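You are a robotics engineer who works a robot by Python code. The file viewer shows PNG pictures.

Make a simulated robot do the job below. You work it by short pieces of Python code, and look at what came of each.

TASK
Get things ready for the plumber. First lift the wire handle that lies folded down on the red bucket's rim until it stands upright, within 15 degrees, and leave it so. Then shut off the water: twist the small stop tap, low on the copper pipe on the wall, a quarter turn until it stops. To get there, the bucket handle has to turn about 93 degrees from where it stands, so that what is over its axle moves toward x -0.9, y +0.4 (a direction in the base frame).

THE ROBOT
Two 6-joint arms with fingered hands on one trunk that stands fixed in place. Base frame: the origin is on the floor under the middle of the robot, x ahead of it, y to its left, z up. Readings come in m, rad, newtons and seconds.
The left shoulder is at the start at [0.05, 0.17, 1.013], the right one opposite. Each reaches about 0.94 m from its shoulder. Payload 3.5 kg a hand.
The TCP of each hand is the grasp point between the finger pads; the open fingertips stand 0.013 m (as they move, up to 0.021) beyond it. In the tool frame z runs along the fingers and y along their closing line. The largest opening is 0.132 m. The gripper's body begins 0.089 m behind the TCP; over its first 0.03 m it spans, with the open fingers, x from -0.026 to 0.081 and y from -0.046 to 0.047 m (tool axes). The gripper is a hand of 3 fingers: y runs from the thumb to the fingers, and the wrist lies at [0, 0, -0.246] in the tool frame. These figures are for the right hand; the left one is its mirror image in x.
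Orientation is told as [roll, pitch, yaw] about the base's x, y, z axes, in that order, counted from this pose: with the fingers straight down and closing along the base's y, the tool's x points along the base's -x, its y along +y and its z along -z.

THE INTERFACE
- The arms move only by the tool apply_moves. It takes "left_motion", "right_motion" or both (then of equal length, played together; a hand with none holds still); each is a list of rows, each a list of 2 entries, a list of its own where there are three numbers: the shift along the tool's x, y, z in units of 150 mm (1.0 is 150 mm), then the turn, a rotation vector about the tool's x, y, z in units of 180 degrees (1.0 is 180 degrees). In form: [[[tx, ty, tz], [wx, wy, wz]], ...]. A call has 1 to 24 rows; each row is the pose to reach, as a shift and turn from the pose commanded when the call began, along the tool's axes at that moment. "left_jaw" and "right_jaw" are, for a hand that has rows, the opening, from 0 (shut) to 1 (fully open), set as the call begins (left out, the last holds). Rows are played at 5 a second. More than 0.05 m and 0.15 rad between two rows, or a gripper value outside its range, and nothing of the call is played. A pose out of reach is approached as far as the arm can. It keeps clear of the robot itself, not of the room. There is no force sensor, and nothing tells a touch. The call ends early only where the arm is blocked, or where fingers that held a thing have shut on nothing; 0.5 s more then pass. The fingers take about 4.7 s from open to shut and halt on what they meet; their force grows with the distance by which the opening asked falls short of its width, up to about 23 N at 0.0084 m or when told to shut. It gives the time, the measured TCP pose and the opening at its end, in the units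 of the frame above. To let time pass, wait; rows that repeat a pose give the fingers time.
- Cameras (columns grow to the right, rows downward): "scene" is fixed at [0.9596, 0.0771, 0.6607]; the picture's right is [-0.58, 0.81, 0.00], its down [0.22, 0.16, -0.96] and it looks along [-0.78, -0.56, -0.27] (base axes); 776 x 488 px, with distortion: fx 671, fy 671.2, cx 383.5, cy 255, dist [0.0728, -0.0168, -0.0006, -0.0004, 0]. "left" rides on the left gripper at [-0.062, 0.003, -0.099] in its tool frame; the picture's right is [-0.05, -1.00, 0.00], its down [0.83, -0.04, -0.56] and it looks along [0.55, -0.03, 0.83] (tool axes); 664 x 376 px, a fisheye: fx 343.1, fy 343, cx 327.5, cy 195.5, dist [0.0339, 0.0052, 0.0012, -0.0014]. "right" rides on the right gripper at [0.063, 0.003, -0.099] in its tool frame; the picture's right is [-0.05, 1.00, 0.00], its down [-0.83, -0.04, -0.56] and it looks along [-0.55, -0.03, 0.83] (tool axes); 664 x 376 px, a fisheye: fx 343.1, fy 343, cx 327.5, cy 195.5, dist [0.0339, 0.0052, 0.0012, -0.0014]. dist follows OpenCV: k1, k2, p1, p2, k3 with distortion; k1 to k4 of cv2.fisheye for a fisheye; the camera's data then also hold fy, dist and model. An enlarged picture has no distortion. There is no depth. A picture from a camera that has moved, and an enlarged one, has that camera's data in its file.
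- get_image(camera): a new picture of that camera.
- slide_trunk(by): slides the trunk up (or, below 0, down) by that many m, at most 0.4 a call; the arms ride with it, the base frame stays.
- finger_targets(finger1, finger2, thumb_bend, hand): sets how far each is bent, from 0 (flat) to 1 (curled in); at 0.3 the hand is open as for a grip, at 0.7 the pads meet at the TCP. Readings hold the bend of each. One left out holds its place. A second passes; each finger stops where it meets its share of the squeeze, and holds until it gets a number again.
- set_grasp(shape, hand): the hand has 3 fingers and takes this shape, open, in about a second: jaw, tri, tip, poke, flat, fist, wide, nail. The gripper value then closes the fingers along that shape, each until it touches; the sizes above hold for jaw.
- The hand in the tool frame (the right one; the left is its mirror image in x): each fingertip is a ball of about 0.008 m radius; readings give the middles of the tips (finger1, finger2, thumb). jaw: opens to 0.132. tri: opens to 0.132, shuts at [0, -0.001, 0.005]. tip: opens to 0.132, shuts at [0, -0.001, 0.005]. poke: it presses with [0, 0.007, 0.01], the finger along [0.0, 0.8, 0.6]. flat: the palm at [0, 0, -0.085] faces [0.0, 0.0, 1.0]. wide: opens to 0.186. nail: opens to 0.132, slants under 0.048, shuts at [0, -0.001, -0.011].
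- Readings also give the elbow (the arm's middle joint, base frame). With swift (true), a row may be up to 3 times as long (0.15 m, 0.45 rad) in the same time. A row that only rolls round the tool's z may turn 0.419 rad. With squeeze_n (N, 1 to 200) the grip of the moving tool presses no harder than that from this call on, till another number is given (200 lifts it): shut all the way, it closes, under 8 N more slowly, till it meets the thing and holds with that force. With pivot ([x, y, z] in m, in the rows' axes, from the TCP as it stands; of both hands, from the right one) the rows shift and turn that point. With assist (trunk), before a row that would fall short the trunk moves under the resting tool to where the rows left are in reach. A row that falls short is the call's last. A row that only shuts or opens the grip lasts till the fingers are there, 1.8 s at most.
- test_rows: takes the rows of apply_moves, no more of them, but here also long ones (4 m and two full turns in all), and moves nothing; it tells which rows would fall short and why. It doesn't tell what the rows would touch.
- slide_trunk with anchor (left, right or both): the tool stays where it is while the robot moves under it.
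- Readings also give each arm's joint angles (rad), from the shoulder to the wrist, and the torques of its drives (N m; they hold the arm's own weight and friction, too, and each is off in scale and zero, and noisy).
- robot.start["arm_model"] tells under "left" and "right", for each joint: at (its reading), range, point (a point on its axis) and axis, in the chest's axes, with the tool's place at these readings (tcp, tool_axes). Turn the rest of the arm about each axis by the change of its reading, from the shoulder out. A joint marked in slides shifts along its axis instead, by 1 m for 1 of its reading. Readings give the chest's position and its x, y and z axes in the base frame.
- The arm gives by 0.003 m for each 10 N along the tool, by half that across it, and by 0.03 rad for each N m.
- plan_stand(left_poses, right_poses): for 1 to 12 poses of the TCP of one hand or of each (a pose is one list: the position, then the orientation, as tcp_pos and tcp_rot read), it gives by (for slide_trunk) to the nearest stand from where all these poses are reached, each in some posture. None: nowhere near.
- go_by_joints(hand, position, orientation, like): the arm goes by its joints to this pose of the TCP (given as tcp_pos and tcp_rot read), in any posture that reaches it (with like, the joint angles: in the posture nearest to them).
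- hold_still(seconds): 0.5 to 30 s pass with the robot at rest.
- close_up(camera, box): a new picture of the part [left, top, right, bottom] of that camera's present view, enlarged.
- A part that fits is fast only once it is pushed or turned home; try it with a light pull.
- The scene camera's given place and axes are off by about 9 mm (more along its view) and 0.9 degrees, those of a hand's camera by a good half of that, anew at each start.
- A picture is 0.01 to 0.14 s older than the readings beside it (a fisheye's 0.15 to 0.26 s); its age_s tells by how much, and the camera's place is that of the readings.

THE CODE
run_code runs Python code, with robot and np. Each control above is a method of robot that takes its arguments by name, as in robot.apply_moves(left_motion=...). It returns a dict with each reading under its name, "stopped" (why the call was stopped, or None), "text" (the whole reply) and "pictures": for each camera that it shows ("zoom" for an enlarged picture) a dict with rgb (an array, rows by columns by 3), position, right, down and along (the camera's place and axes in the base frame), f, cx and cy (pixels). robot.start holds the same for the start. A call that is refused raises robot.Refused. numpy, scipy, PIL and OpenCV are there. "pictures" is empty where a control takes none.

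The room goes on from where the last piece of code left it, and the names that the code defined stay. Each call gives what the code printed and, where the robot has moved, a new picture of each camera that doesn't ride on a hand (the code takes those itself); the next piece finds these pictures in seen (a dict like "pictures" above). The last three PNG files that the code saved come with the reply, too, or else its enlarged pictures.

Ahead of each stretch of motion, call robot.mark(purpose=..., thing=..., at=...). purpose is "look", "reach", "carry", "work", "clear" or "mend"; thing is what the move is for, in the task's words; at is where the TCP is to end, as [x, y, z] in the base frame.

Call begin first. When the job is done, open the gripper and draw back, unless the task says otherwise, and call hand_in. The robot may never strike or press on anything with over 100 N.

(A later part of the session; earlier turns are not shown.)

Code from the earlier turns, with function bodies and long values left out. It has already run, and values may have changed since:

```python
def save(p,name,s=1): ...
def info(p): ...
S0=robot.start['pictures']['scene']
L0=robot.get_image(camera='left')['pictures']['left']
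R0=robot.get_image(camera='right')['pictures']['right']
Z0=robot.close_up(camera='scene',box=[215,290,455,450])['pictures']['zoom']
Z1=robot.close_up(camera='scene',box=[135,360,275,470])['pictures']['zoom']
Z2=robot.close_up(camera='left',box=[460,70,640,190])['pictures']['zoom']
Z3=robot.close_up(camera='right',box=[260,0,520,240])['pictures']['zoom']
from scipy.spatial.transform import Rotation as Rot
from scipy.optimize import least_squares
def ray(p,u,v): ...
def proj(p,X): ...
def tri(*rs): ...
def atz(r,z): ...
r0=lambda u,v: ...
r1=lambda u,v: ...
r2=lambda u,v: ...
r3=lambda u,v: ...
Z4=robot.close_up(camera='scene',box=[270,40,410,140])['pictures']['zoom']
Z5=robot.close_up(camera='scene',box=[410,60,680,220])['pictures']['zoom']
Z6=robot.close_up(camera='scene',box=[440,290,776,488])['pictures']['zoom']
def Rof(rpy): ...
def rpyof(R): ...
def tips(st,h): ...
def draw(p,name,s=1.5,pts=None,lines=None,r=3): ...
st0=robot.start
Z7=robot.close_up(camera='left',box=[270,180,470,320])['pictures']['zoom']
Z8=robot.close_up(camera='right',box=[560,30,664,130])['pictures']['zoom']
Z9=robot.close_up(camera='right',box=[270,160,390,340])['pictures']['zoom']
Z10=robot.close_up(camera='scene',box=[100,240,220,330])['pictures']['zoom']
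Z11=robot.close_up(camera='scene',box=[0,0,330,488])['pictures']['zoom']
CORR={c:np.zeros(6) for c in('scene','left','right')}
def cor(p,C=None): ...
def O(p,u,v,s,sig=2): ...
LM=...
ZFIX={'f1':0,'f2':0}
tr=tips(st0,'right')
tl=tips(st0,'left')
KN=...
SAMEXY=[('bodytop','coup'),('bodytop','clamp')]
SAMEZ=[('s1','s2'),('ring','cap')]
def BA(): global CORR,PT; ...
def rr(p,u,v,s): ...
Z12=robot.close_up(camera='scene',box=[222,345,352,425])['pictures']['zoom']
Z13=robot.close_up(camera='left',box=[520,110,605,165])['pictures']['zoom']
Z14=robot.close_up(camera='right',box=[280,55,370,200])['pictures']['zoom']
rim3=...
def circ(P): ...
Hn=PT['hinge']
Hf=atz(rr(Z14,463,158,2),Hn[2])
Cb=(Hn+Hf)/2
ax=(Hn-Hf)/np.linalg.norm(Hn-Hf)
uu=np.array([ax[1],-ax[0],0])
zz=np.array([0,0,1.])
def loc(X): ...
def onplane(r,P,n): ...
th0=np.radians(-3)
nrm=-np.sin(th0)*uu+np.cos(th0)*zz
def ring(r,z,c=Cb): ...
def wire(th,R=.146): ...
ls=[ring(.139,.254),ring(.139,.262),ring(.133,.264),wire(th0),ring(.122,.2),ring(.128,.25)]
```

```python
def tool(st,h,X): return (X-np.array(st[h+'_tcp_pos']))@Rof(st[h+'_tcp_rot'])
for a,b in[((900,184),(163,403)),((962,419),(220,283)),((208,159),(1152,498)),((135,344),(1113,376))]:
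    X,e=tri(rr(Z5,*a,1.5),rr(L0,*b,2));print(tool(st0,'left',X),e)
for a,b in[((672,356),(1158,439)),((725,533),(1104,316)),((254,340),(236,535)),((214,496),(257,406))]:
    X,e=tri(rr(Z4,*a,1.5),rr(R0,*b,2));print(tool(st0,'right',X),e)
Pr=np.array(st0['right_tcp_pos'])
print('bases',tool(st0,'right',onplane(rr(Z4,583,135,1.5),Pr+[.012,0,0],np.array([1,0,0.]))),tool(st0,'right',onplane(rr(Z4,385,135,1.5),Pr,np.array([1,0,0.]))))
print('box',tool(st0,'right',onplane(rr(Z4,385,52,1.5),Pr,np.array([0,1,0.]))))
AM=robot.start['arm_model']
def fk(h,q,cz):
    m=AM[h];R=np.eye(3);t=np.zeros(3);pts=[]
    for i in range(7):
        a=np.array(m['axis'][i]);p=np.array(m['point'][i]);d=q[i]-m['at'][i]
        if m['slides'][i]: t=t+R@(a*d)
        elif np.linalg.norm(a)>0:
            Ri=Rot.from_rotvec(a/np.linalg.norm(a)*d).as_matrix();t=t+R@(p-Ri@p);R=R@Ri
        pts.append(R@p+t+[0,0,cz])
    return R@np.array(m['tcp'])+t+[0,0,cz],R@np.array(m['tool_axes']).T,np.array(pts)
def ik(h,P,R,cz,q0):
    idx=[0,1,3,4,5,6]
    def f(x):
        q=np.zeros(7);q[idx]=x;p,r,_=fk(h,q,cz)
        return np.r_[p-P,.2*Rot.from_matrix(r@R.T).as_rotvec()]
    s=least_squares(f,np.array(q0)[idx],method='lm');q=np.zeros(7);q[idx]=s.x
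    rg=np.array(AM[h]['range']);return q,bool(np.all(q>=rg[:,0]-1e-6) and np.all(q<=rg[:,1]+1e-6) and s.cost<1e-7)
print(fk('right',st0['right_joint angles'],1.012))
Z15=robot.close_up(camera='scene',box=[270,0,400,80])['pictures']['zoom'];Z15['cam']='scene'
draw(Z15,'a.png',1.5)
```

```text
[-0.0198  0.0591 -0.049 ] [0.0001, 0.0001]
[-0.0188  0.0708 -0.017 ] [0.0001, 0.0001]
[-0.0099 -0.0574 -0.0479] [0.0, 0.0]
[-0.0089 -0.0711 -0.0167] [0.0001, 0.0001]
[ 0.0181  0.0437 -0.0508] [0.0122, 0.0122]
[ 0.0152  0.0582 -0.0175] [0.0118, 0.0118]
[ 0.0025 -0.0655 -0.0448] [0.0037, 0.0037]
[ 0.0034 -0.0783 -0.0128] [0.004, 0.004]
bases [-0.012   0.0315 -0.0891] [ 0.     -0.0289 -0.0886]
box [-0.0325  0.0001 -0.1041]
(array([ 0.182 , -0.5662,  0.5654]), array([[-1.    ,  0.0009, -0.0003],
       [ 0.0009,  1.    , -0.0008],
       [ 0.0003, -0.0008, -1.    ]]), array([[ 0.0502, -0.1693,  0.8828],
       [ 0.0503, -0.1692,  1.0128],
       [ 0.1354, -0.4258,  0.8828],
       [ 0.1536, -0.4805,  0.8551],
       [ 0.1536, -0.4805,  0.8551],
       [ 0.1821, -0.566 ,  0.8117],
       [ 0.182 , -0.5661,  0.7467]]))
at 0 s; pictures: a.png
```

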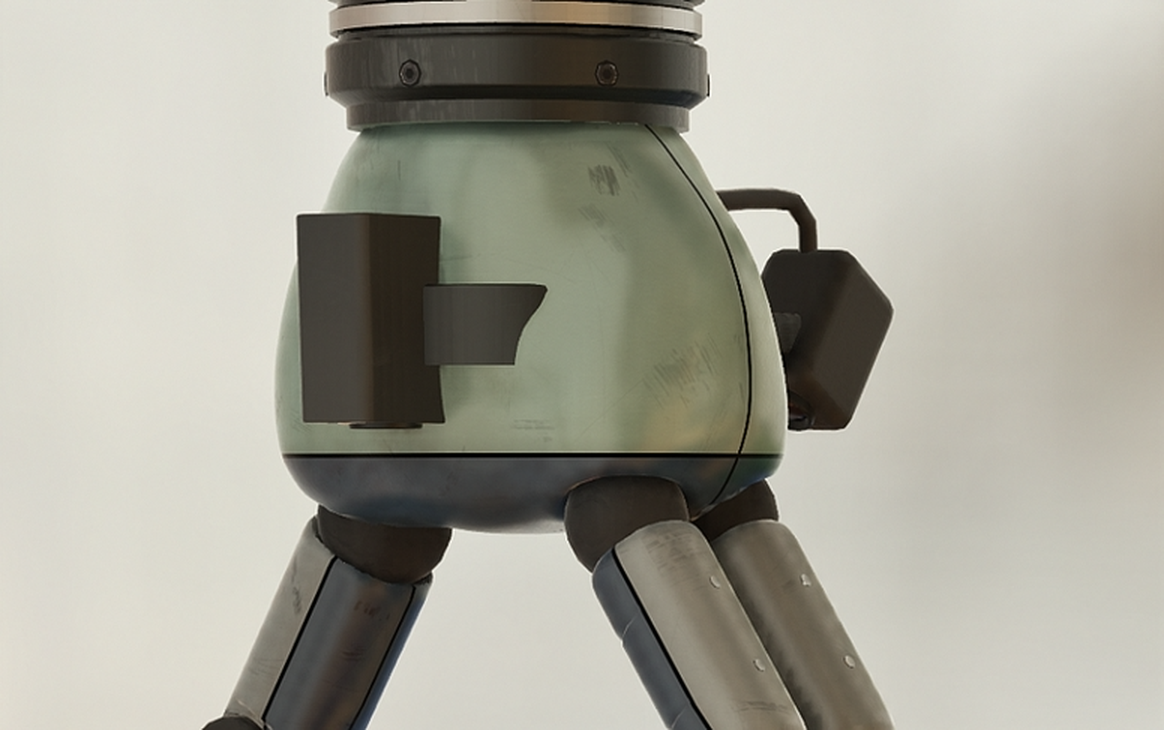

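```python
Pp=PT['bodytop'].copy()
nn=np.array([-.7035,.7107,0]);nn/=np.linalg.norm(nn);tt=np.array([nn[1],-nn[0],0])
Ht=(PT['top']+PT['bot'])/2;Ht[2]=.200
for k in('cap','ring','bodytop','top','near','bot'): d=PT[k]-Ht;print(k,np.array([d@nn,d@tt,d[2]]))
def fing(b):
    s=(b-.3)/.4;a=np.radians(np.array([35,20.5,9])*(1-s)+np.array([8,-24,-47])*s)
    P=[np.array([.031,-.0885])]
    for l,x in zip([.0484,.0342,.0223],a): P.append(P[-1]+l*np.array([np.sin(x),np.cos(x)]))
    return np.array(P)
print(fing(.7),fing(.75))
def handS(bf,bt):
    S=[];N=[]
    for nm,x,sg,b in(('f1',.012,1,bf),('f2',-.012,1,bf),('th',0,-1,bt)):
        F=fing(b);rad=[.012,.012,.0105,.008]
        for i in range(3):
            for s in np.linspace(0,1,5):
                p=F[i]*(1-s)+F[i+1]*s;S.append([x,sg*p[0],p[1],(rad[i]*(1-s)+rad[i+1]*s) if i<2 or s==0 else .008]);N.append(nm+str(i))
    for y in(-.022,0,.022):
        for z in(-.111,-.13): S.append([0,y,z,.028]);N.append('palm')
    for z in(-.16,-.18,-.2): S.append([0,0,z,.037]);N.append('flange')
    S.append([0,0,-.246,.055]);N.append('wrist')
    S.append([.066,.003,-.108,.023]);N.append('cam');S.append([.075,.003,-.122,.022]);N.append('cam')
    for z in(-.115,-.135):S.append([-.033,0,z,.014]);N.append('box')
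    return np.array(S),N
def segd(X,A,B):
    s=np.clip((X-A)@(B-A)/((B-A)@(B-A)),0,1);return np.linalg.norm(X-A-s[:,None]*(B-A),axis=1)
def er(th): return np.cos(th)*uu+np.sin(th)*zz
def et(ph): return np.cos(ph)*tt+np.sin(ph)*zz
def env(X,th,ph):
    r=np.hypot(X[:,0]-Cb[0],X[:,1]-Cb[1]);z=X[:,2];D={}
    D['rim']=np.hypot(np.maximum(np.abs(r-.1325)-.0065,0),np.maximum(np.abs(z-.258)-.0065,0))
    D['bwall']=segd(np.stack([r,z],1),np.array([.097,0]),np.array([.127,.25]))
    D['grip']=segd(X,Cb+.145*er(th)-.036*ax,Cb+.145*er(th)+.036*ax)-.0095
    D['wire']=np.linalg.norm(X[:,None]-wire(th,.145)[None],axis=2).min(1)-.002
    rp=np.hypot(X[:,0]-Pp[0],X[:,1]-Pp[1]);D['pipe']=rp-.011
    D['clamp']=np.hypot(np.maximum(rp-.022,0),np.maximum(np.abs(z-.36)-.007,0))
    D['wall']=(X-Pp)@nn+.034
    D['stem']=segd(X,Ht-.075*nn,Ht)-.012
    D['arms']=np.min([np.minimum(segd(X,Ht,Ht+.032*et(ph+k*np.pi/2))-.005,np.linalg.norm(X-Ht-.032*et(ph+k*np.pi/2),axis=1)-.0075) for k in range(4)],0)
    D['floor']=z
    return D
def clear(P,R,bf,bt,th,ph=0,cz=None,lim=.03):
    S,N=handS(bf,bt);X=P+S[:,:3]@R.T;rad=S[:,3]
    if cz:
        W=P-.246*R[:,2];Sh=np.array([.05,-.17,cz]);s=np.linspace(0,.95,14)[:,None]
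        X=np.r_[X,Sh+(W-Sh)*s];rad=np.r_[rad,np.full(14,.055)];N=N+['arm']*14
    return {k:(round(float((d-rad).min()),4),N[int((d-rad).argmin())]) for k,d in env(X,th,ph).items() if (d-rad).min()<lim}
def Rhook(psi,tilt):
    psi,tilt=np.radians([psi,tilt]);o=np.cos(psi)*uu+np.sin(psi)*ax
    z=-np.cos(tilt)*zz-np.sin(tilt)*o;y=np.cos(tilt)*o-np.sin(tilt)*zz
    return np.stack([np.cross(y,z),y,z],1)
f2=np.r_[-.012,fing(.75)[-1]]
def hookpose(th,al,dist=.0175,a0=.025,psi=12,tilt=8):
    R=Rhook(psi,tilt);B=Cb+.145*er(np.radians(th))+a0*ax+dist*er(np.radians(-al));return B-R@f2,R
q=st0['right_joint angles']
for th,al,d in[(-3,-40,.035),(-3,0,.023),(-3,30,.022),(-3,62,.0205),(-3,62,.0175),(5,58,.0175),(12,54,.0175),(20,52,.0175),(45,45,.0175),(90,8,.0175)]:
    P,R=hookpose(th,al,d);q,ok=ik('right',P,R,.863,q);print(th,al,P,q,ok,clear(P,R,.75,.3,np.radians(th),0,.863))
def Rtap(az,tilt):
    az,tilt=np.radians([az,tilt]);z=-(np.cos(tilt)*et(az)+np.sin(tilt)*nn);y=et(az-np.pi/2)
    return np.stack([np.cross(y,z),y,z],1)
def tappose(ph,az,tilt=5,r=.022,dn=.006):
    R=Rtap(az,tilt);return Ht+r*et(np.radians(ph))+dn*nn-R@np.array([0,-.0005,.005]),R
for ph,az in[(0,0),(0,10),(22,25),(45,45),(67,65),(90,80),(90,90)]:
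    P,R=tappose(ph,az);q,ok=ik('right',P,R,.60,q);print(ph,az,P,q,ok,clear(P,R,.67,.67,np.pi/2,np.radians(ph),.60,.05))
```

```text
cap [0.0098 0.0022 0.0004]
ring [-0.0236  0.0017  0.0003]
bodytop [-0.0739  0.0012  0.0442]
top [-0.     -0.001   0.0313]
near [0.0002 0.0319 0.003 ]
bot [ 0.      0.001  -0.0326]
[[ 0.031  -0.0885]
 [ 0.0377 -0.0406]
 [ 0.0238 -0.0093]
 [ 0.0075  0.0059]] [[ 0.031  -0.0885]
 [ 0.0349 -0.0403]
 [ 0.018  -0.0105]
 [-0.      0.0026]]
-3 -40 [ 0.4429 -0.511   0.261 ] [ 0.6867  0.9933  0.      0.2376 -0.0672 -1.12   -0.4223] True {'rim': (0.0181, 'th2'), 'bwall': (0.0242, 'th2'), 'grip': (0.0162, 'f12'), 'wire': (0.0264, 'f22'), 'pipe': (0.0181, 'wrist'), 'clamp': (0.0273, 'box'), 'arms': (0.026, 'f22')}
-3 0 [ 0.4394 -0.5094  0.2385] [ 0.6884  0.962   0.      0.2471 -0.0685 -1.0887 -0.4214] True {'rim': (0.0106, 'th1'), 'bwall': (0.0187, 'th1'), 'grip': (0.0044, 'f12'), 'wire': (0.0149, 'f22'), 'pipe': (0.0199, 'wrist'), 'clamp': (0.0281, 'box'), 'stem': (0.0282, 'f22'), 'arms': (0.0168, 'f22')}
-3 30 [ 0.4358 -0.5077  0.2275] [ 0.6901  0.9453  0.      0.2504 -0.0694 -1.0719 -0.4217] True {'rim': (0.0081, 'th1'), 'bwall': (0.0164, 'th1'), 'grip': (0.0043, 'f12'), 'wire': (0.0137, 'f22'), 'pipe': (0.0219, 'wrist'), 'stem': (0.0212, 'f22'), 'arms': (0.0153, 'f22')}
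-3 62 [ 0.4273 -0.5037  0.2204] [ 0.6945  0.9286  0.      0.2472 -0.0707 -1.055  -0.4244] True {'rim': (0.0121, 'th0'), 'bwall': (0.0207, 'th1'), 'grip': (0.003, 'f22'), 'wire': (0.0116, 'f22'), 'pipe': (0.0271, 'wrist'), 'stem': (0.0202, 'f22'), 'arms': (0.0121, 'f21')}
-3 62 [ 0.426  -0.5031  0.2231] [ 0.6951  0.9306  0.      0.2445 -0.0707 -1.057  -0.4252] True {'rim': (0.0147, 'th0'), 'bwall': (0.0232, 'th1'), 'grip': (0.0, 'f22'), 'wire': (0.0086, 'f22'), 'pipe': (0.028, 'wrist'), 'stem': (0.022, 'f22'), 'arms': (0.015, 'f21')}
5 58 [ 0.4267 -0.5034  0.2439] [ 0.6948  0.9568  0.      0.2329 -0.0696 -1.0831 -0.427 ] True {'rim': (0.0116, 'f22'), 'bwall': (0.0216, 'f22'), 'grip': (-0.0, 'f22'), 'wire': (0.0085, 'f22'), 'pipe': (0.0276, 'wrist'), 'arms': (0.0217, 'f22')}
12 54 [ 0.4252 -0.5027  0.2621] [ 0.6956  0.9786  0.      0.2213 -0.069  -1.1049 -0.4294] True {'rim': (0.0072, 'f22'), 'bwall': (0.0208, 'f22'), 'grip': (0.0, 'f22'), 'wire': (0.008, 'f12'), 'pipe': (0.0285, 'wrist')}
20 52 [ 0.4206 -0.5005  0.2819] [ 0.6981  1.0005  0.      0.2063 -0.0686 -1.1265 -0.4334] True {'rim': (0.01, 'f22'), 'bwall': (0.0288, 'f22'), 'grip': (-0.0, 'f22'), 'wire': (0.0073, 'f12')}
45 45 [ 0.3916 -0.4868  0.3363] [ 0.7146  1.0513  0.      0.1516 -0.0693 -1.1762 -0.4527] True {'grip': (-0.0, 'f22'), 'wire': (0.0049, 'f12')}
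90 8 [ 0.3033 -0.4452  0.3887] [ 0.7802  1.0498  0.      0.0448 -0.0781 -1.1705 -0.5141] True {'grip': (-0.0, 'f22'), 'wire': (0.0037, 'f12')}
0 0 [ 0.4403 -0.5277  0.1995] [ 0.3005  0.9616  0.      0.2813 -1.3311 -1.8976 -0.922 ] False {'rim': (0.0364, 'th1'), 'bwall': (0.0338, 'f12'), 'stem': (0.0035, 'th2'), 'arms': (0.0001, 'th2')}
0 10 [ 0.4403 -0.5277  0.2004] [ 0.3063  1.0129  0.      0.2559 -1.2048 -1.8029 -0.9196] True {'rim': (0.0334, 'th1'), 'bwall': (0.0348, 'f12'), 'stem': (0.0015, 'th2'), 'arms': (-0.0005, 'th2')}
22 25 [ 0.439  -0.529   0.2099] [ 0.3396  1.0997  0.      0.2128 -1.023  -1.6602 -0.955 ] True {'rim': (0.0252, 'th1'), 'bwall': (0.0347, 'f12'), 'stem': (0.0029, 'th2'), 'arms': (-0.0001, 'th2')}
45 45 [ 0.4349 -0.533   0.2187] [ 0.4304  1.2036  0.      0.1611 -0.7652 -1.4731 -1.0605] True {'rim': (0.0139, 'cam'), 'bwall': (0.0293, 'th1'), 'stem': (0.0035, 'th2'), 'arms': (0.0001, 'th2')}
67 65 [ 0.429  -0.5388  0.2246] [ 0.5715  1.2829  0.      0.1223 -0.4593 -1.318  -1.2466] True {'rim': (0.01, 'th1'), 'bwall': (0.0232, 'th1'), 'clamp': (0.0496, 'palm'), 'stem': (0.0037, 'f22'), 'arms': (0.0001, 'th2')}
90 80 [ 0.4221 -0.5457  0.2268] [ 0.7078  1.3163  0.      0.1063 -0.1897 -1.2482 -1.4417] True {'rim': (0.0049, 'th1'), 'bwall': (0.019, 'th1'), 'pipe': (0.0361, 'box'), 'clamp': (0.0265, 'box'), 'stem': (0.0021, 'f22'), 'arms': (0.0003, 'th2')}
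90 90 [ 0.4215 -0.5463  0.227 ] [ 0.7933  1.3226  0.      0.1036  0.001  -1.2357 -1.5739] True {'rim': (0.003, 'th0'), 'bwall': (0.0175, 'th1'), 'pipe': (0.0325, 'box'), 'clamp': (0.0226, 'box'), 'stem': (0.0035, 'th2'), 'arms': (0.0001, 'th2')}
at 0 s; pictures: none, as the robot has not moved
```

```python
from scipy.spatial.transform import Slerp
from scipy.interpolate import PchipInterpolator
CP=np.array(st0['right_tcp_pos']);CR=Rof([0,0,0]);ST=st0
def rows_of(poses): return [[(CR.T@(P-CP)/.15).tolist(),(Rot.from_matrix(CR.T@R).as_rotvec()/np.pi).tolist()] for P,R in poses]
def rep(r):
    global ST;ST=r
    print('stopped',r['stopped'],'t',r['time_s']);
    print('pos',r['right_tcp_pos'],'err',np.array(r['right_tcp_pos'])-CP,'roterr',Rot.from_matrix(Rof(r['right_tcp_rot'])@CR.T).as_rotvec())
    for k in('right_grip_width','right_bend','right_fingertips','right_joint angles','right_joint torques','chest position'): print(k,r.get(k))
def go(poses,**kw):
    global CP,CR
    r=robot.apply_moves(right_motion=rows_of(poses),**kw)
    if r['stopped']: print(r['text']);CP=np.array(r['right_tcp_pos']);CR=Rof(r['right_tcp_rot'])
    else: CP,CR=poses[-1][0].copy(),poses[-1][1].copy()
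    rep(r);return r
def path(keys,dp=.035,dr=.13,nmin=3):
    keys=[(CP,CR)]+list(keys);P=np.array([k[0] for k in keys]);R=Rot.from_matrix([k[1] for k in keys])
    seg=np.maximum(np.linalg.norm(np.diff(P,axis=0),axis=1)/dp,(R[1:]*R[:-1].inv()).magnitude()/dr)+1e-6
    s=np.r_[0,np.cumsum(seg)];n=max(nmin,int(np.ceil(s[-1]+1.2)))
    w=np.ones(n);w[0]=.5;w[-1]=.35;u=np.minimum(np.cumsum(w)/w.sum()*s[-1],s[-1])
    return list(zip(PchipInterpolator(s,P)(u),Slerp(s,R)(u).as_matrix()))
def shot(cam,box=None):
    p=robot.close_up(camera=cam,box=box)['pictures']['zoom'] if box else robot.get_image(camera=cam)['pictures'][cam]
    p['cam']=cam;return p
Rh=Rhook(12,6);Ppre=np.array([.405,-.500,.32])
robot.mark(purpose='reach',thing='wire handle of the red bucket',at=Ppre.tolist())
r=robot.finger_targets(finger1=.75,finger2=.75,hand='right')
r=robot.slide_trunk(by=-.15);CP=CP+[0,0,-.15];rep(r)
ps=path([(Ppre,Rh)]);print(len(ps));t=robot.test_rows(right_motion=rows_of(ps));print(t['text'])
```

```text
stopped None t 4.5
pos [0.1819, -0.5653, 0.4151] err [-0.0011  0.0019  0.002 ] roterr [0.002 0.    0.   ]
right_grip_width 0.0606
right_bend [0.75, 0.75, 0.32]
right_fingertips [[0.0121, -0.0008, -0.0007], [-0.0118, -0.0007, -0.0014], [0.0004, -0.0744, 0.0042]]
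right_joint angles [1.25, 1.124, 0.0, 0.044, 0.0, -1.124, -2.82]
right_joint torques [1.31, 9.01, -0.7, -9.8, -0.16, 0.1, 0.03]
chest position [-0.0005, -0.001, 0.8642]
16
right hand would fall short: row 8, 9, 10, 11, 12, 13, 14, 15, 16 (row 8: the arm would meet the robot's body; short by 0.016 m and 0.122 rad; the last pose is in reach with the trunk moved by -0.05 m; with assist the robot looks for a place from which the rows are in reach)
right fingertips at the last pose, as now bent (base frame): [[0.406, -0.488, 0.323], [0.401, -0.511, 0.323], [0.331, -0.482, 0.326]]
at 5 s; pictures: scene
```

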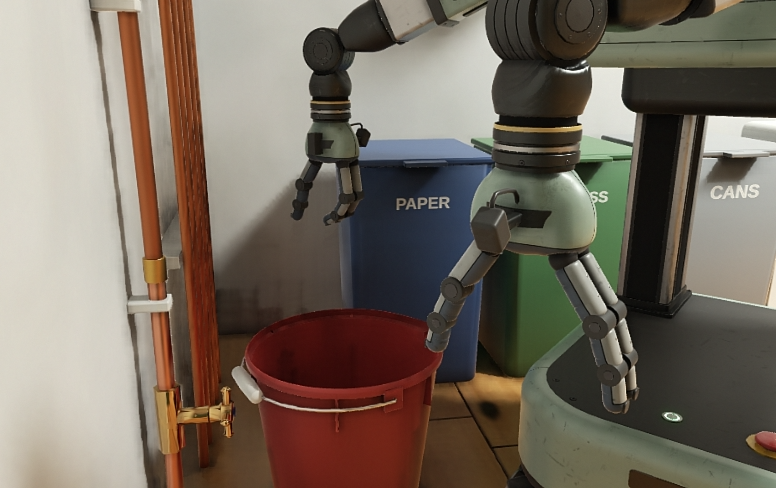

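```python
def pl(P,R): return list(map(float,P))+list(map(float,rpyof(R)))
f2=np.array([-.012,-.0007,-.001])
for nm,ps_ in [('hook',[hookpose(-3,62,.021),hookpose(-3,30,.022)]),('up',[hookpose(90,8)]),('hookall',[hookpose(-3,62,.021),hookpose(-3,30,.022),hookpose(45,45),hookpose(90,8)])]+[(f'tap{az}',[tappose(ph,az)]) for ph,az in[(0,0),(0,10),(0,20),(30,30),(45,45),(90,80)]]:
    print(nm,robot.plan_stand(right_poses=[pl(*p) for p in ps_])['text'])
q=ST['right_joint angles']
for P,R in ps: q,ok=ik('right',P,R,.863,q);print(q)
A=shot('scene',[270,10,480,235]);B=shot('scene',[270,150,400,235]);C=shot('left')
S,N=handS(.75,.3)
draw(cor(A),'a.png',1.5);draw(cor(B),'b.png',1.5,pts=np.r_[np.array(ST['right_tcp_pos'])+S[:,:3]@CR.T,tips(ST,'right')]);draw(C,'c.png',2)
```

```text
hook by: -0.3
up by: -0.1
hookall by: -0.1
tap0 by: None
tap10 by: -0.3
tap20 by: -0.3
tap30 by: -0.3
tap45 by: -0.3
tap80 by: -0.2
[ 1.2279  1.1108  0.      0.0481 -0.0038 -1.1103 -2.7365]
[ 1.1861  1.0996  0.      0.0515 -0.0128 -1.0979 -2.5693]
[ 1.1444  1.0894  0.      0.0559 -0.0221 -1.0882 -2.402 ]
[ 1.1033  1.0803  0.      0.0612 -0.0313 -1.0813 -2.2351]
[ 1.0628  1.0723  0.      0.0674 -0.04   -1.0772 -2.0691]
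[ 1.0234  1.0654  0.      0.0744 -0.0479 -1.0756 -1.9043]
[ 0.9851  1.0595  0.      0.0821 -0.0548 -1.0763 -1.7413]
[ 0.9481  1.0546  0.      0.0906 -0.0604 -1.0791 -1.5803]
[ 0.9126  1.0505  0.      0.0998 -0.0645 -1.0836 -1.4214]
[ 0.8787  1.0472  0.      0.1095 -0.0671 -1.0895 -1.265 ]
[ 0.8464  1.0445  0.      0.1198 -0.068  -1.0965 -1.111 ]
[ 0.8158  1.0424  0.      0.1305 -0.0673 -1.1042 -0.9594]
[ 0.7868  1.0408  0.      0.1417 -0.065  -1.1124 -0.8102]
[ 0.7594  1.0395  0.      0.1531 -0.0612 -1.1206 -0.6632]
[ 0.7335  1.0386  0.      0.1648 -0.056  -1.1287 -0.5184]
[ 0.7247  1.0383  0.      0.169  -0.0539 -1.1315 -0.4682]
at 5 s; pictures: scene, a.png, b.png, c.png
```

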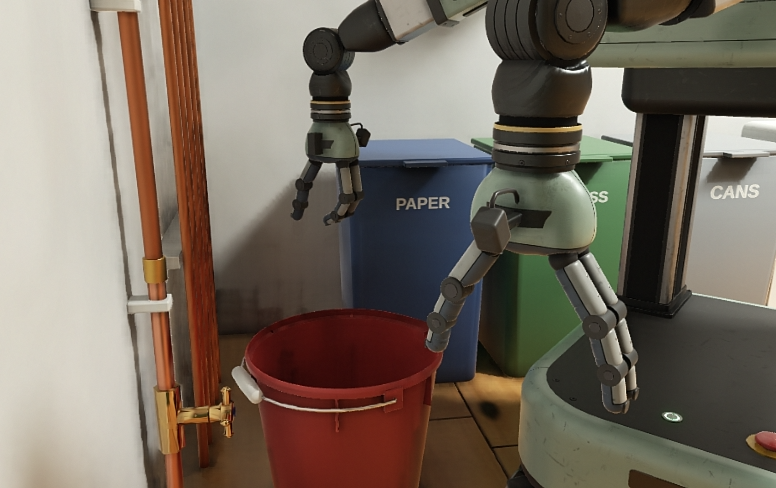

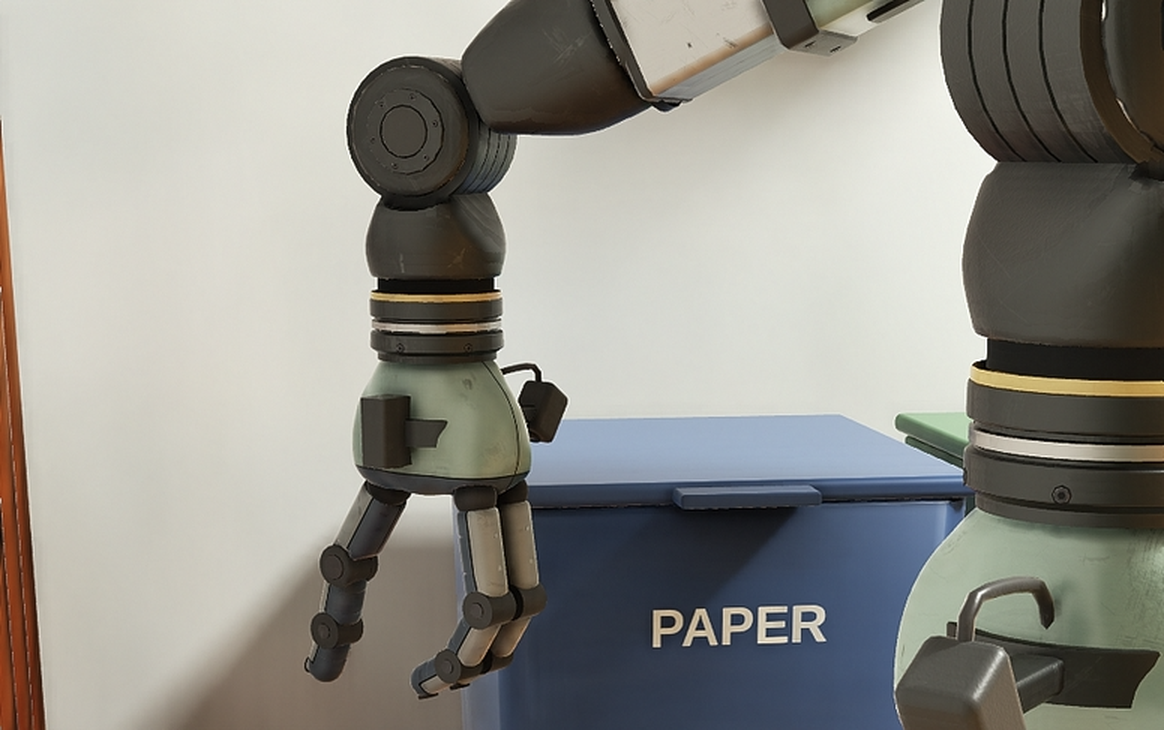

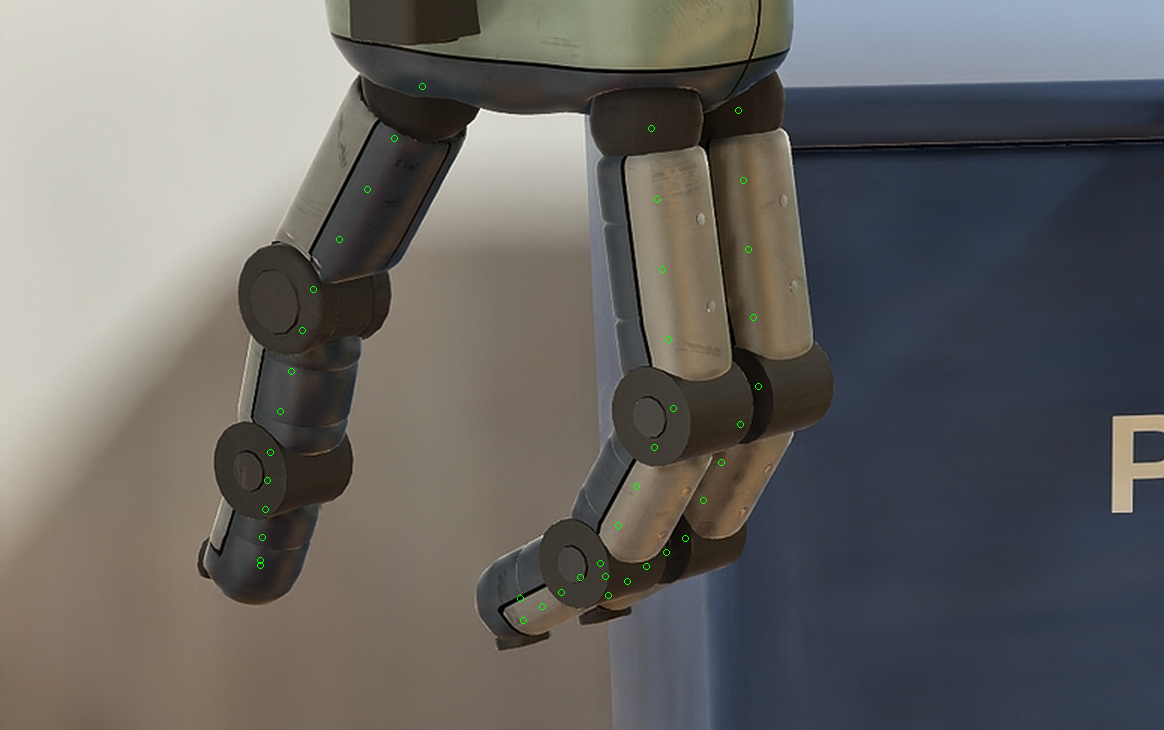

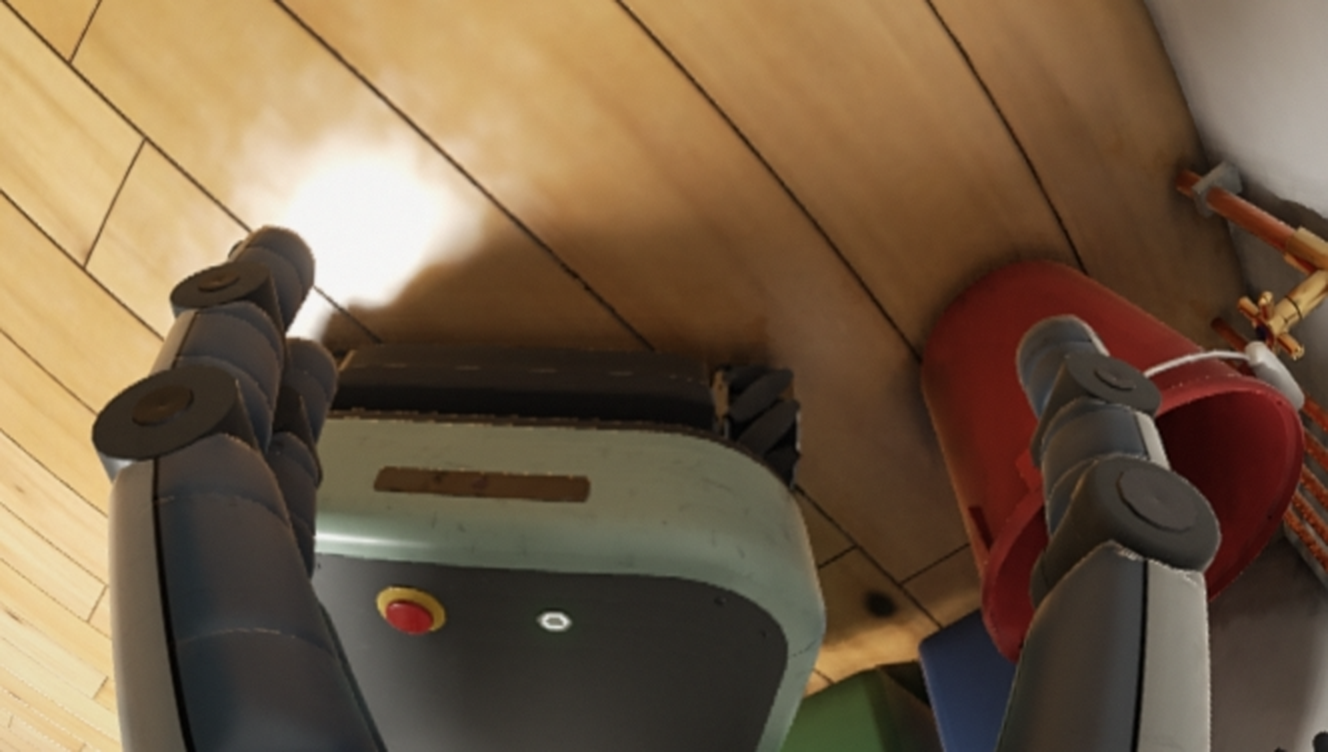

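```python
def fing(b):
    s=(b-.3)/.45;a=np.radians(np.array([35,20.5,9])*(1-s)+np.array([6.5,-30.5,-62])*s)
    P=[np.array([.031,-.0885])]
    for l,x in zip([.0484,.0342,.0223],a): P.append(P[-1]+l*np.array([np.sin(x),np.cos(x)]))
    return np.array(P)
print(fing(.75)[-1],fing(.7)[-1])
CP=np.array(ST['right_tcp_pos'])
P1,R1=hookpose(-3,0,.023,tilt=4);Ppre=P1.copy();Ppre[2]=.415
ps=path([(Ppre,R1)]);t=robot.test_rows(right_motion=rows_of(ps));print(t['text'])
print(Ppre,clear(Ppre-[0,0,.135],R1,.75,.3,th0,0,.73,.05))
if 'short' not in t['text']:
    robot.mark(purpose='reach',thing='wire handle of the red bucket',at=(Ppre-[0,0,.135]).tolist())
    r=go(ps)
    if not r['stopped']:
        r=robot.slide_trunk(by=-.135);CP=CP+[0,0,-.135];rep(r)
    A=shot('scene',[150,290,370,450]);B=shot('right')
    draw(cor(A),'a.png',1.5,pts=tips(ST,'right'));draw(cor(B),'b.png',2,pts=np.r_[tips(ST,'right'),[PT[k] for k in('top','near','cap')]],lines=[wire(th0,.145)])
```

```text
[-0.0006 -0.0005] [0.0067 0.0033]
every row is in reach
right fingertips at the last pose, as now bent (base frame): [[0.442, -0.499, 0.416], [0.436, -0.522, 0.416], [0.367, -0.494, 0.416]]
[ 0.4397 -0.5094  0.415 ] {'rim': (0.0261, 'th2'), 'bwall': (0.0354, 'th2'), 'grip': (0.0322, 'f12'), 'wire': (0.041, 'f12'), 'pipe': (0.0263, 'wrist'), 'clamp': (0.0393, 'f20'), 'arms': (0.0427, 'f22')}
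stopped None t 8.2
pos [0.4409, -0.5113, 0.4148] err [ 0.0012 -0.0019 -0.0002] roterr [0.0028 0.0077 0.0023]
right_grip_width 0.0606
right_bend [0.75, 0.75, 0.32]
right_fingertips [[0.0121, -0.0008, -0.0007], [-0.0118, -0.0007, -0.0014], [0.0004, -0.0744, 0.0042]]
right_joint angles [0.7, 1.211, 0.0, 0.152, -0.037, -1.278, -0.461]
right_joint torques [1.73, 11.94, -0.67, -7.87, -0.04, 0.03, -0.01]
chest position [-0.0003, -0.0009, 0.8641]
stopped None t 10.6
pos [0.4403, -0.5122, 0.2811] err [ 0.0006 -0.0028  0.0011] roterr [0.0019 0.0039 0.0053]
right_grip_width 0.0606
right_bend [0.75, 0.75, 0.32]
right_fingertips [[0.0121, -0.0008, -0.0007], [-0.0118, -0.0007, -0.0014], [0.0004, -0.0744, 0.0042]]
right_joint angles [0.703, 1.213, 0.0, 0.15, -0.035, -1.279, -0.464]
right_joint torques [1.31, 11.66, -0.6, -7.75, -0.14, 0.02, 0.02]
chest position [-0.0001, 0.0003, 0.7283]
at 11 s; pictures: scene, a.png, b.png
```

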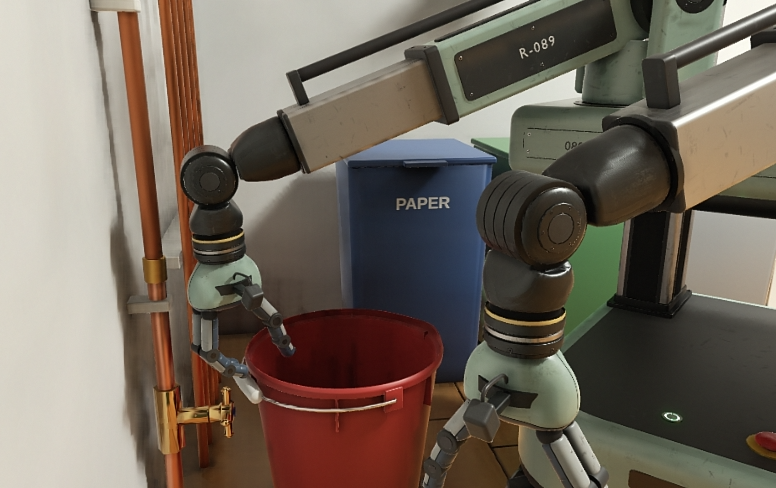

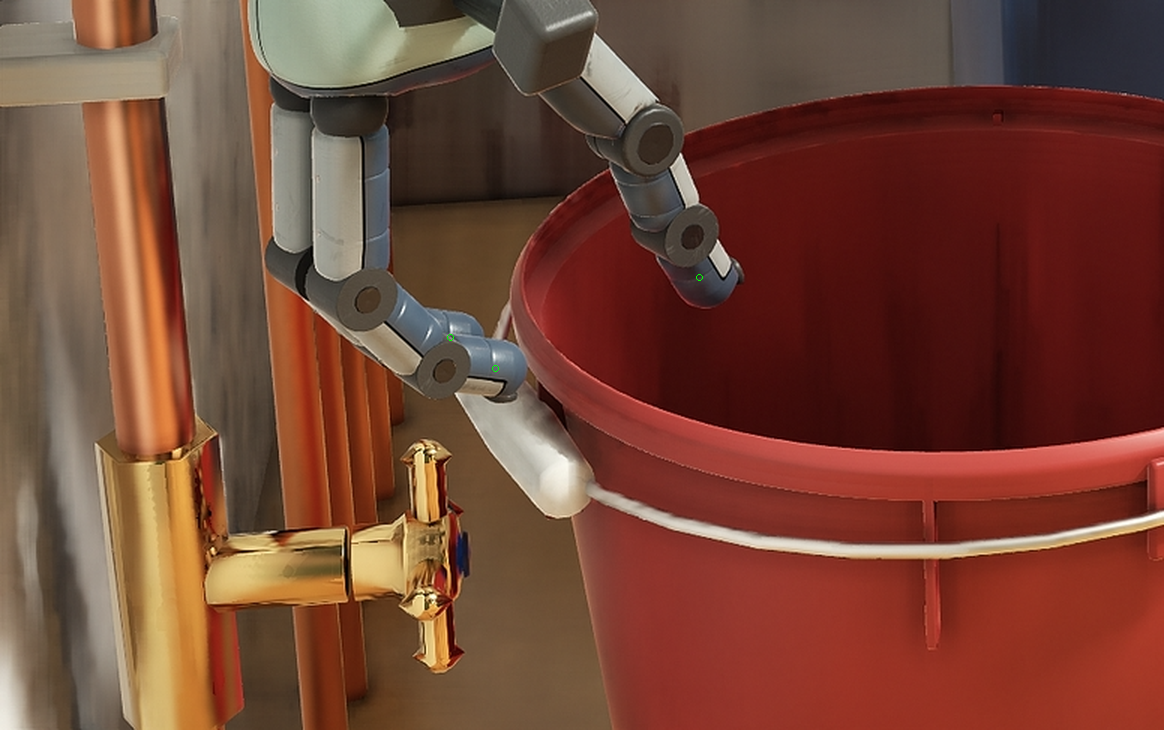

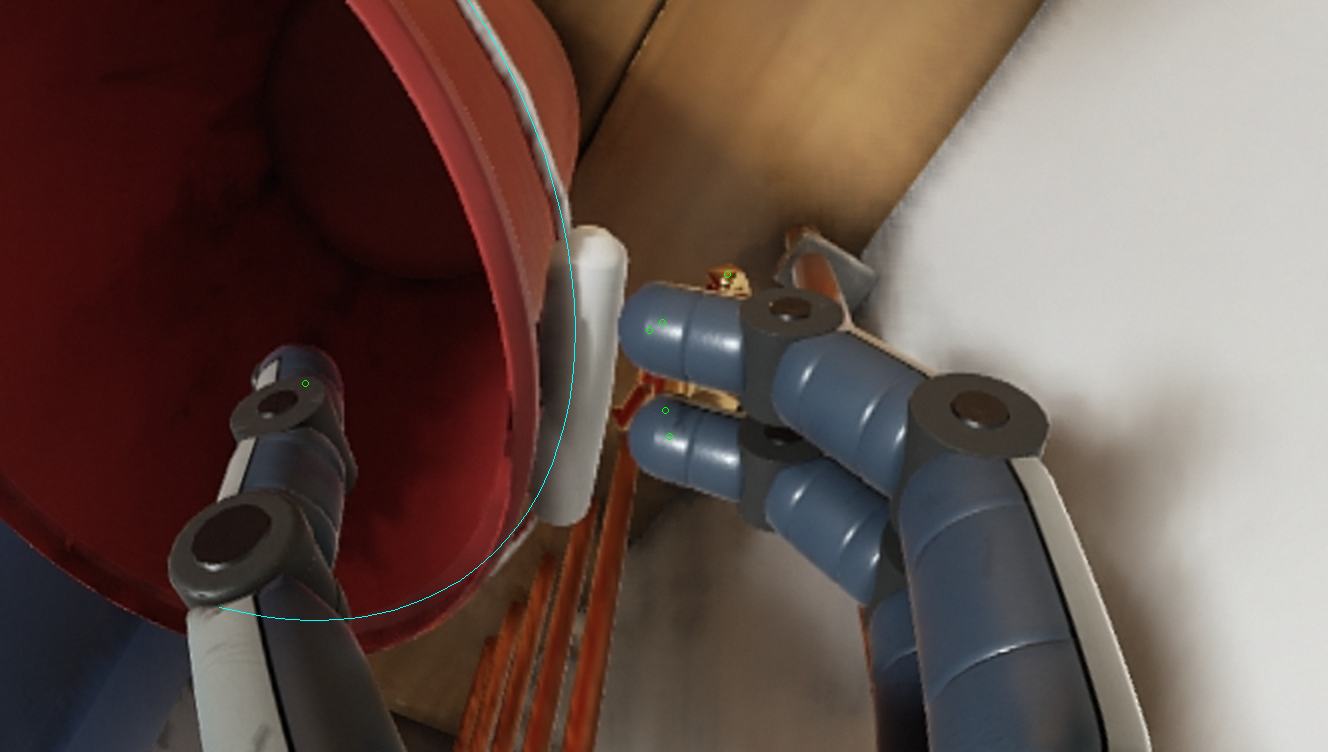

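```python
Rpre=B
CP=CP+[.0009,-.0022,.0003]
keys=[hookpose(-3,al,d,tilt=4) for al,d in[(-10,.024),(25,.023),(62,.0215)]]
ps=path(keys,dp=.009)
t=robot.test_rows(right_motion=rows_of(ps));print(len(ps),t['text'])
for p in ps[3:]: print(clear(*p,.75,.3,th0,0,.73,.015))
if 'short' not in t['text']:
    robot.mark(purpose='reach',thing='wire handle of the red bucket',at=ps[-1][0].tolist())
    r=go(ps)
    A=shot('scene',[150,320,330,450]);B=shot('right')
    draw(cor(A),'a.png',1.5,pts=tips(ST,'right'));draw(cor(B),'b.png',2,pts=np.r_[tips(ST,'right'),[PT[k] for k in('top','near','cap')]],lines=[wire(th0,.145)])
    print([loc(x) for x in tips(ST,'right')])
```

```text
9 every row is in reach
right fingertips at the last pose, as now bent (base frame): [[0.429, -0.491, 0.217], [0.424, -0.515, 0.217], [0.354, -0.486, 0.217]]
{'rim': (0.0144, 'th1'), 'grip': (0.009, 'f12')}
{'rim': (0.0108, 'th1'), 'grip': (0.0056, 'f12')}
{'rim': (0.0076, 'th1'), 'bwall': (0.0147, 'th1'), 'grip': (0.0046, 'f12'), 'wire': (0.015, 'f22')}
{'rim': (0.0065, 'th0'), 'bwall': (0.0135, 'th1'), 'grip': (0.0054, 'f12'), 'arms': (0.0136, 'f22')}
{'rim': (0.0082, 'th0'), 'grip': (0.0048, 'f22'), 'wire': (0.0136, 'f22'), 'arms': (0.0101, 'f21')}
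{'rim': (0.0092, 'th0'), 'grip': (0.0045, 'f22'), 'wire': (0.0131, 'f22'), 'arms': (0.0092, 'f21')}
stopped None t 12.8
pos [0.426, -0.5019, 0.2156] err [-0.002   0.002  -0.0003] roterr [0.0009 0.0041 0.0053]
right_grip_width 0.0606
right_bend [0.75, 0.75, 0.32]
right_fingertips [[0.0121, -0.0008, -0.0007], [-0.0118, -0.0007, -0.0014], [0.0004, -0.0744, 0.0042]]
right_joint angles [0.705, 1.098, 0.0, 0.162, -0.037, -1.166, -0.463]
right_joint torques [1.54, 11.55, -0.64, -10.89, -0.17, 0.02, 0.02]
chest position [-0.0001, 0.0003, 0.7284]
[array([ 0.147 ,  0.0495, -0.0272,  0.1552, 18.6134]), array([ 0.1523,  0.0262, -0.0265,  0.1545,  9.7637]), array([ 0.0775,  0.0224, -0.0266,  0.0806, 16.111 ])]
at 13 s; pictures: scene, a.png, b.png
```

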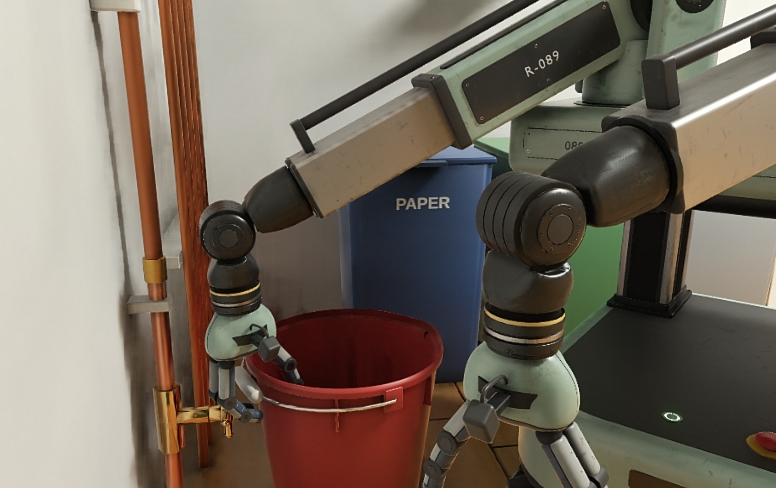

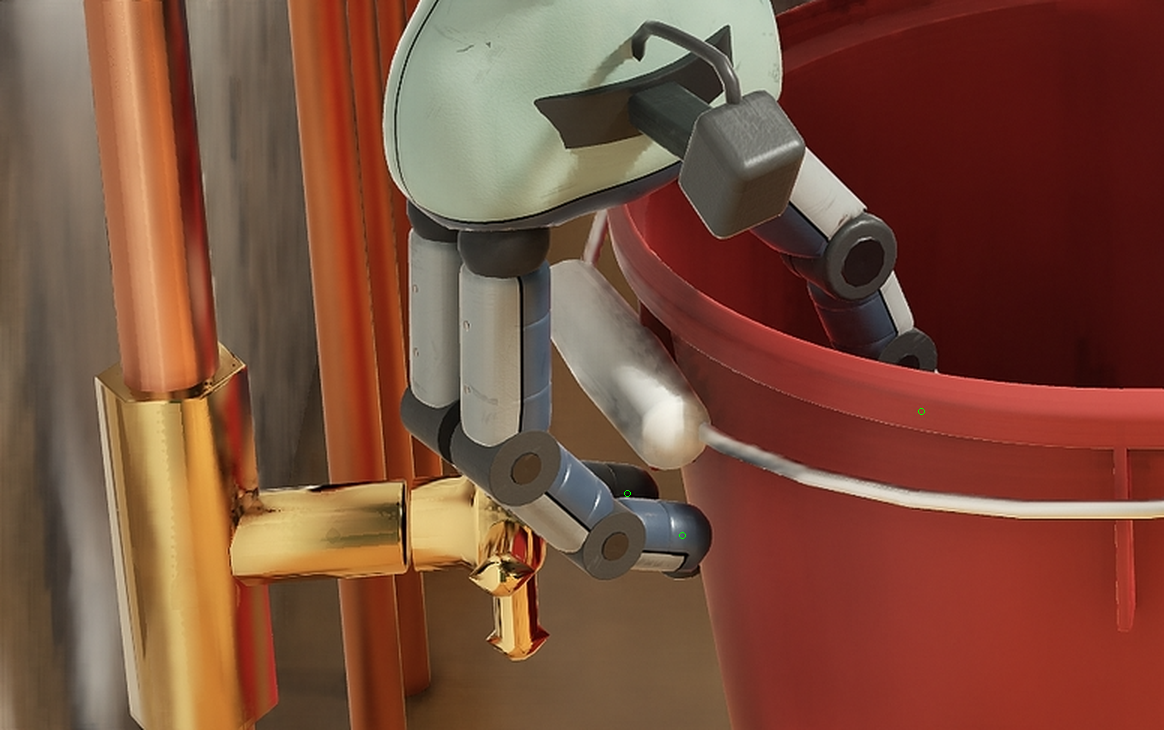

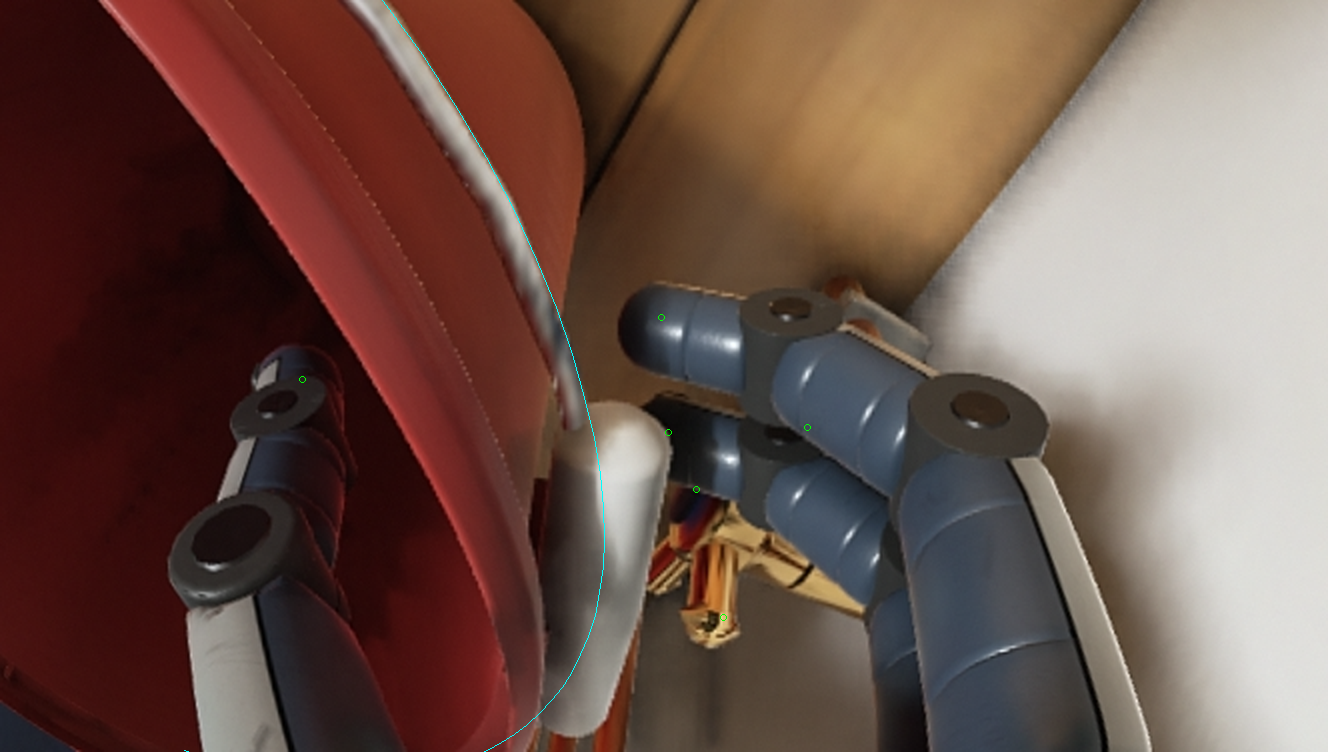

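```python
Rhk=B
keys=[hookpose(th,al,.0175,a0=a0,tilt=4,psi=psi) for th,al,a0,psi in[(-3,70,.024,12),(5,70,.024,12),(12,62,.023,11),(20,60,.021,9),(30,60,.018,6)]]
ps=path(keys,dp=.009)
t=robot.test_rows(right_motion=rows_of(ps));print(len(ps),t['text'])
for p in ps: print({k:v for k,v in clear(*p,.75,.3,th0,0,.73,.015).items() if k not in('grip','wire')})
if 'short' not in t['text']:
    robot.mark(purpose='work',thing='wire handle of the red bucket',at=hookpose(90,8,a0=.015,psi=0,tilt=4)[0].tolist())
    r=go(ps)
    A=shot('scene',[190,270,460,450]);B=shot('right')
    draw(cor(A),'a.png',1.5,pts=tips(ST,'right'),lines=[wire(np.radians(30),.145),ring(.133,.264)]);draw(cor(B),'b.png',2,pts=np.r_[tips(ST,'right'),[PT[k] for k in('top','near','cap')]],lines=[wire(np.radians(30),.145)])
    print([loc(x) for x in tips(ST,'right')])
```

```text
12 every row is in reach
right fingertips at the last pose, as now bent (base frame): [[0.41, -0.49, 0.301], [0.402, -0.512, 0.301], [0.336, -0.477, 0.301]]
{'rim': (0.0136, 'th0'), 'arms': (0.0121, 'f21')}
{}
{'rim': (0.0139, 'f22')}
{'rim': (0.0079, 'f22')}
{'rim': (0.0052, 'f22')}
{'rim': (0.0047, 'f22')}
{'rim': (0.0033, 'f22')}
{'rim': (0.0056, 'f22')}
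{'rim': (0.0112, 'f22')}
{}
{}
{}
stopped None t 15.7
pos [0.4079, -0.501, 0.3002] err [0.0003 0.0009 0.0004] roterr [-0.0009 -0.0027  0.001 ]
right_grip_width 0.0606
right_bend [0.75, 0.75, 0.32]
right_fingertips [[0.0121, -0.0008, -0.0007], [-0.0125, -0.0028, 0.0003], [0.0004, -0.0744, 0.0042]]
right_joint angles [0.733, 1.225, 0.0, 0.115, -0.028, -1.288, -0.389]
right_joint torques [1.39, 11.99, -0.7, -7.72, -0.2, -0.18, 0.04]
chest position [-0.0001, 0.0003, 0.7284]
[array([ 0.1316,  0.0429,  0.0574,  0.1384, 18.06  ]), array([0.1321, 0.0182, 0.0566, 0.1334, 7.853 ]), array([ 0.0595,  0.0235,  0.0575,  0.0639, 21.5541])]
at 16 s; pictures: scene, a.png, b.png
```

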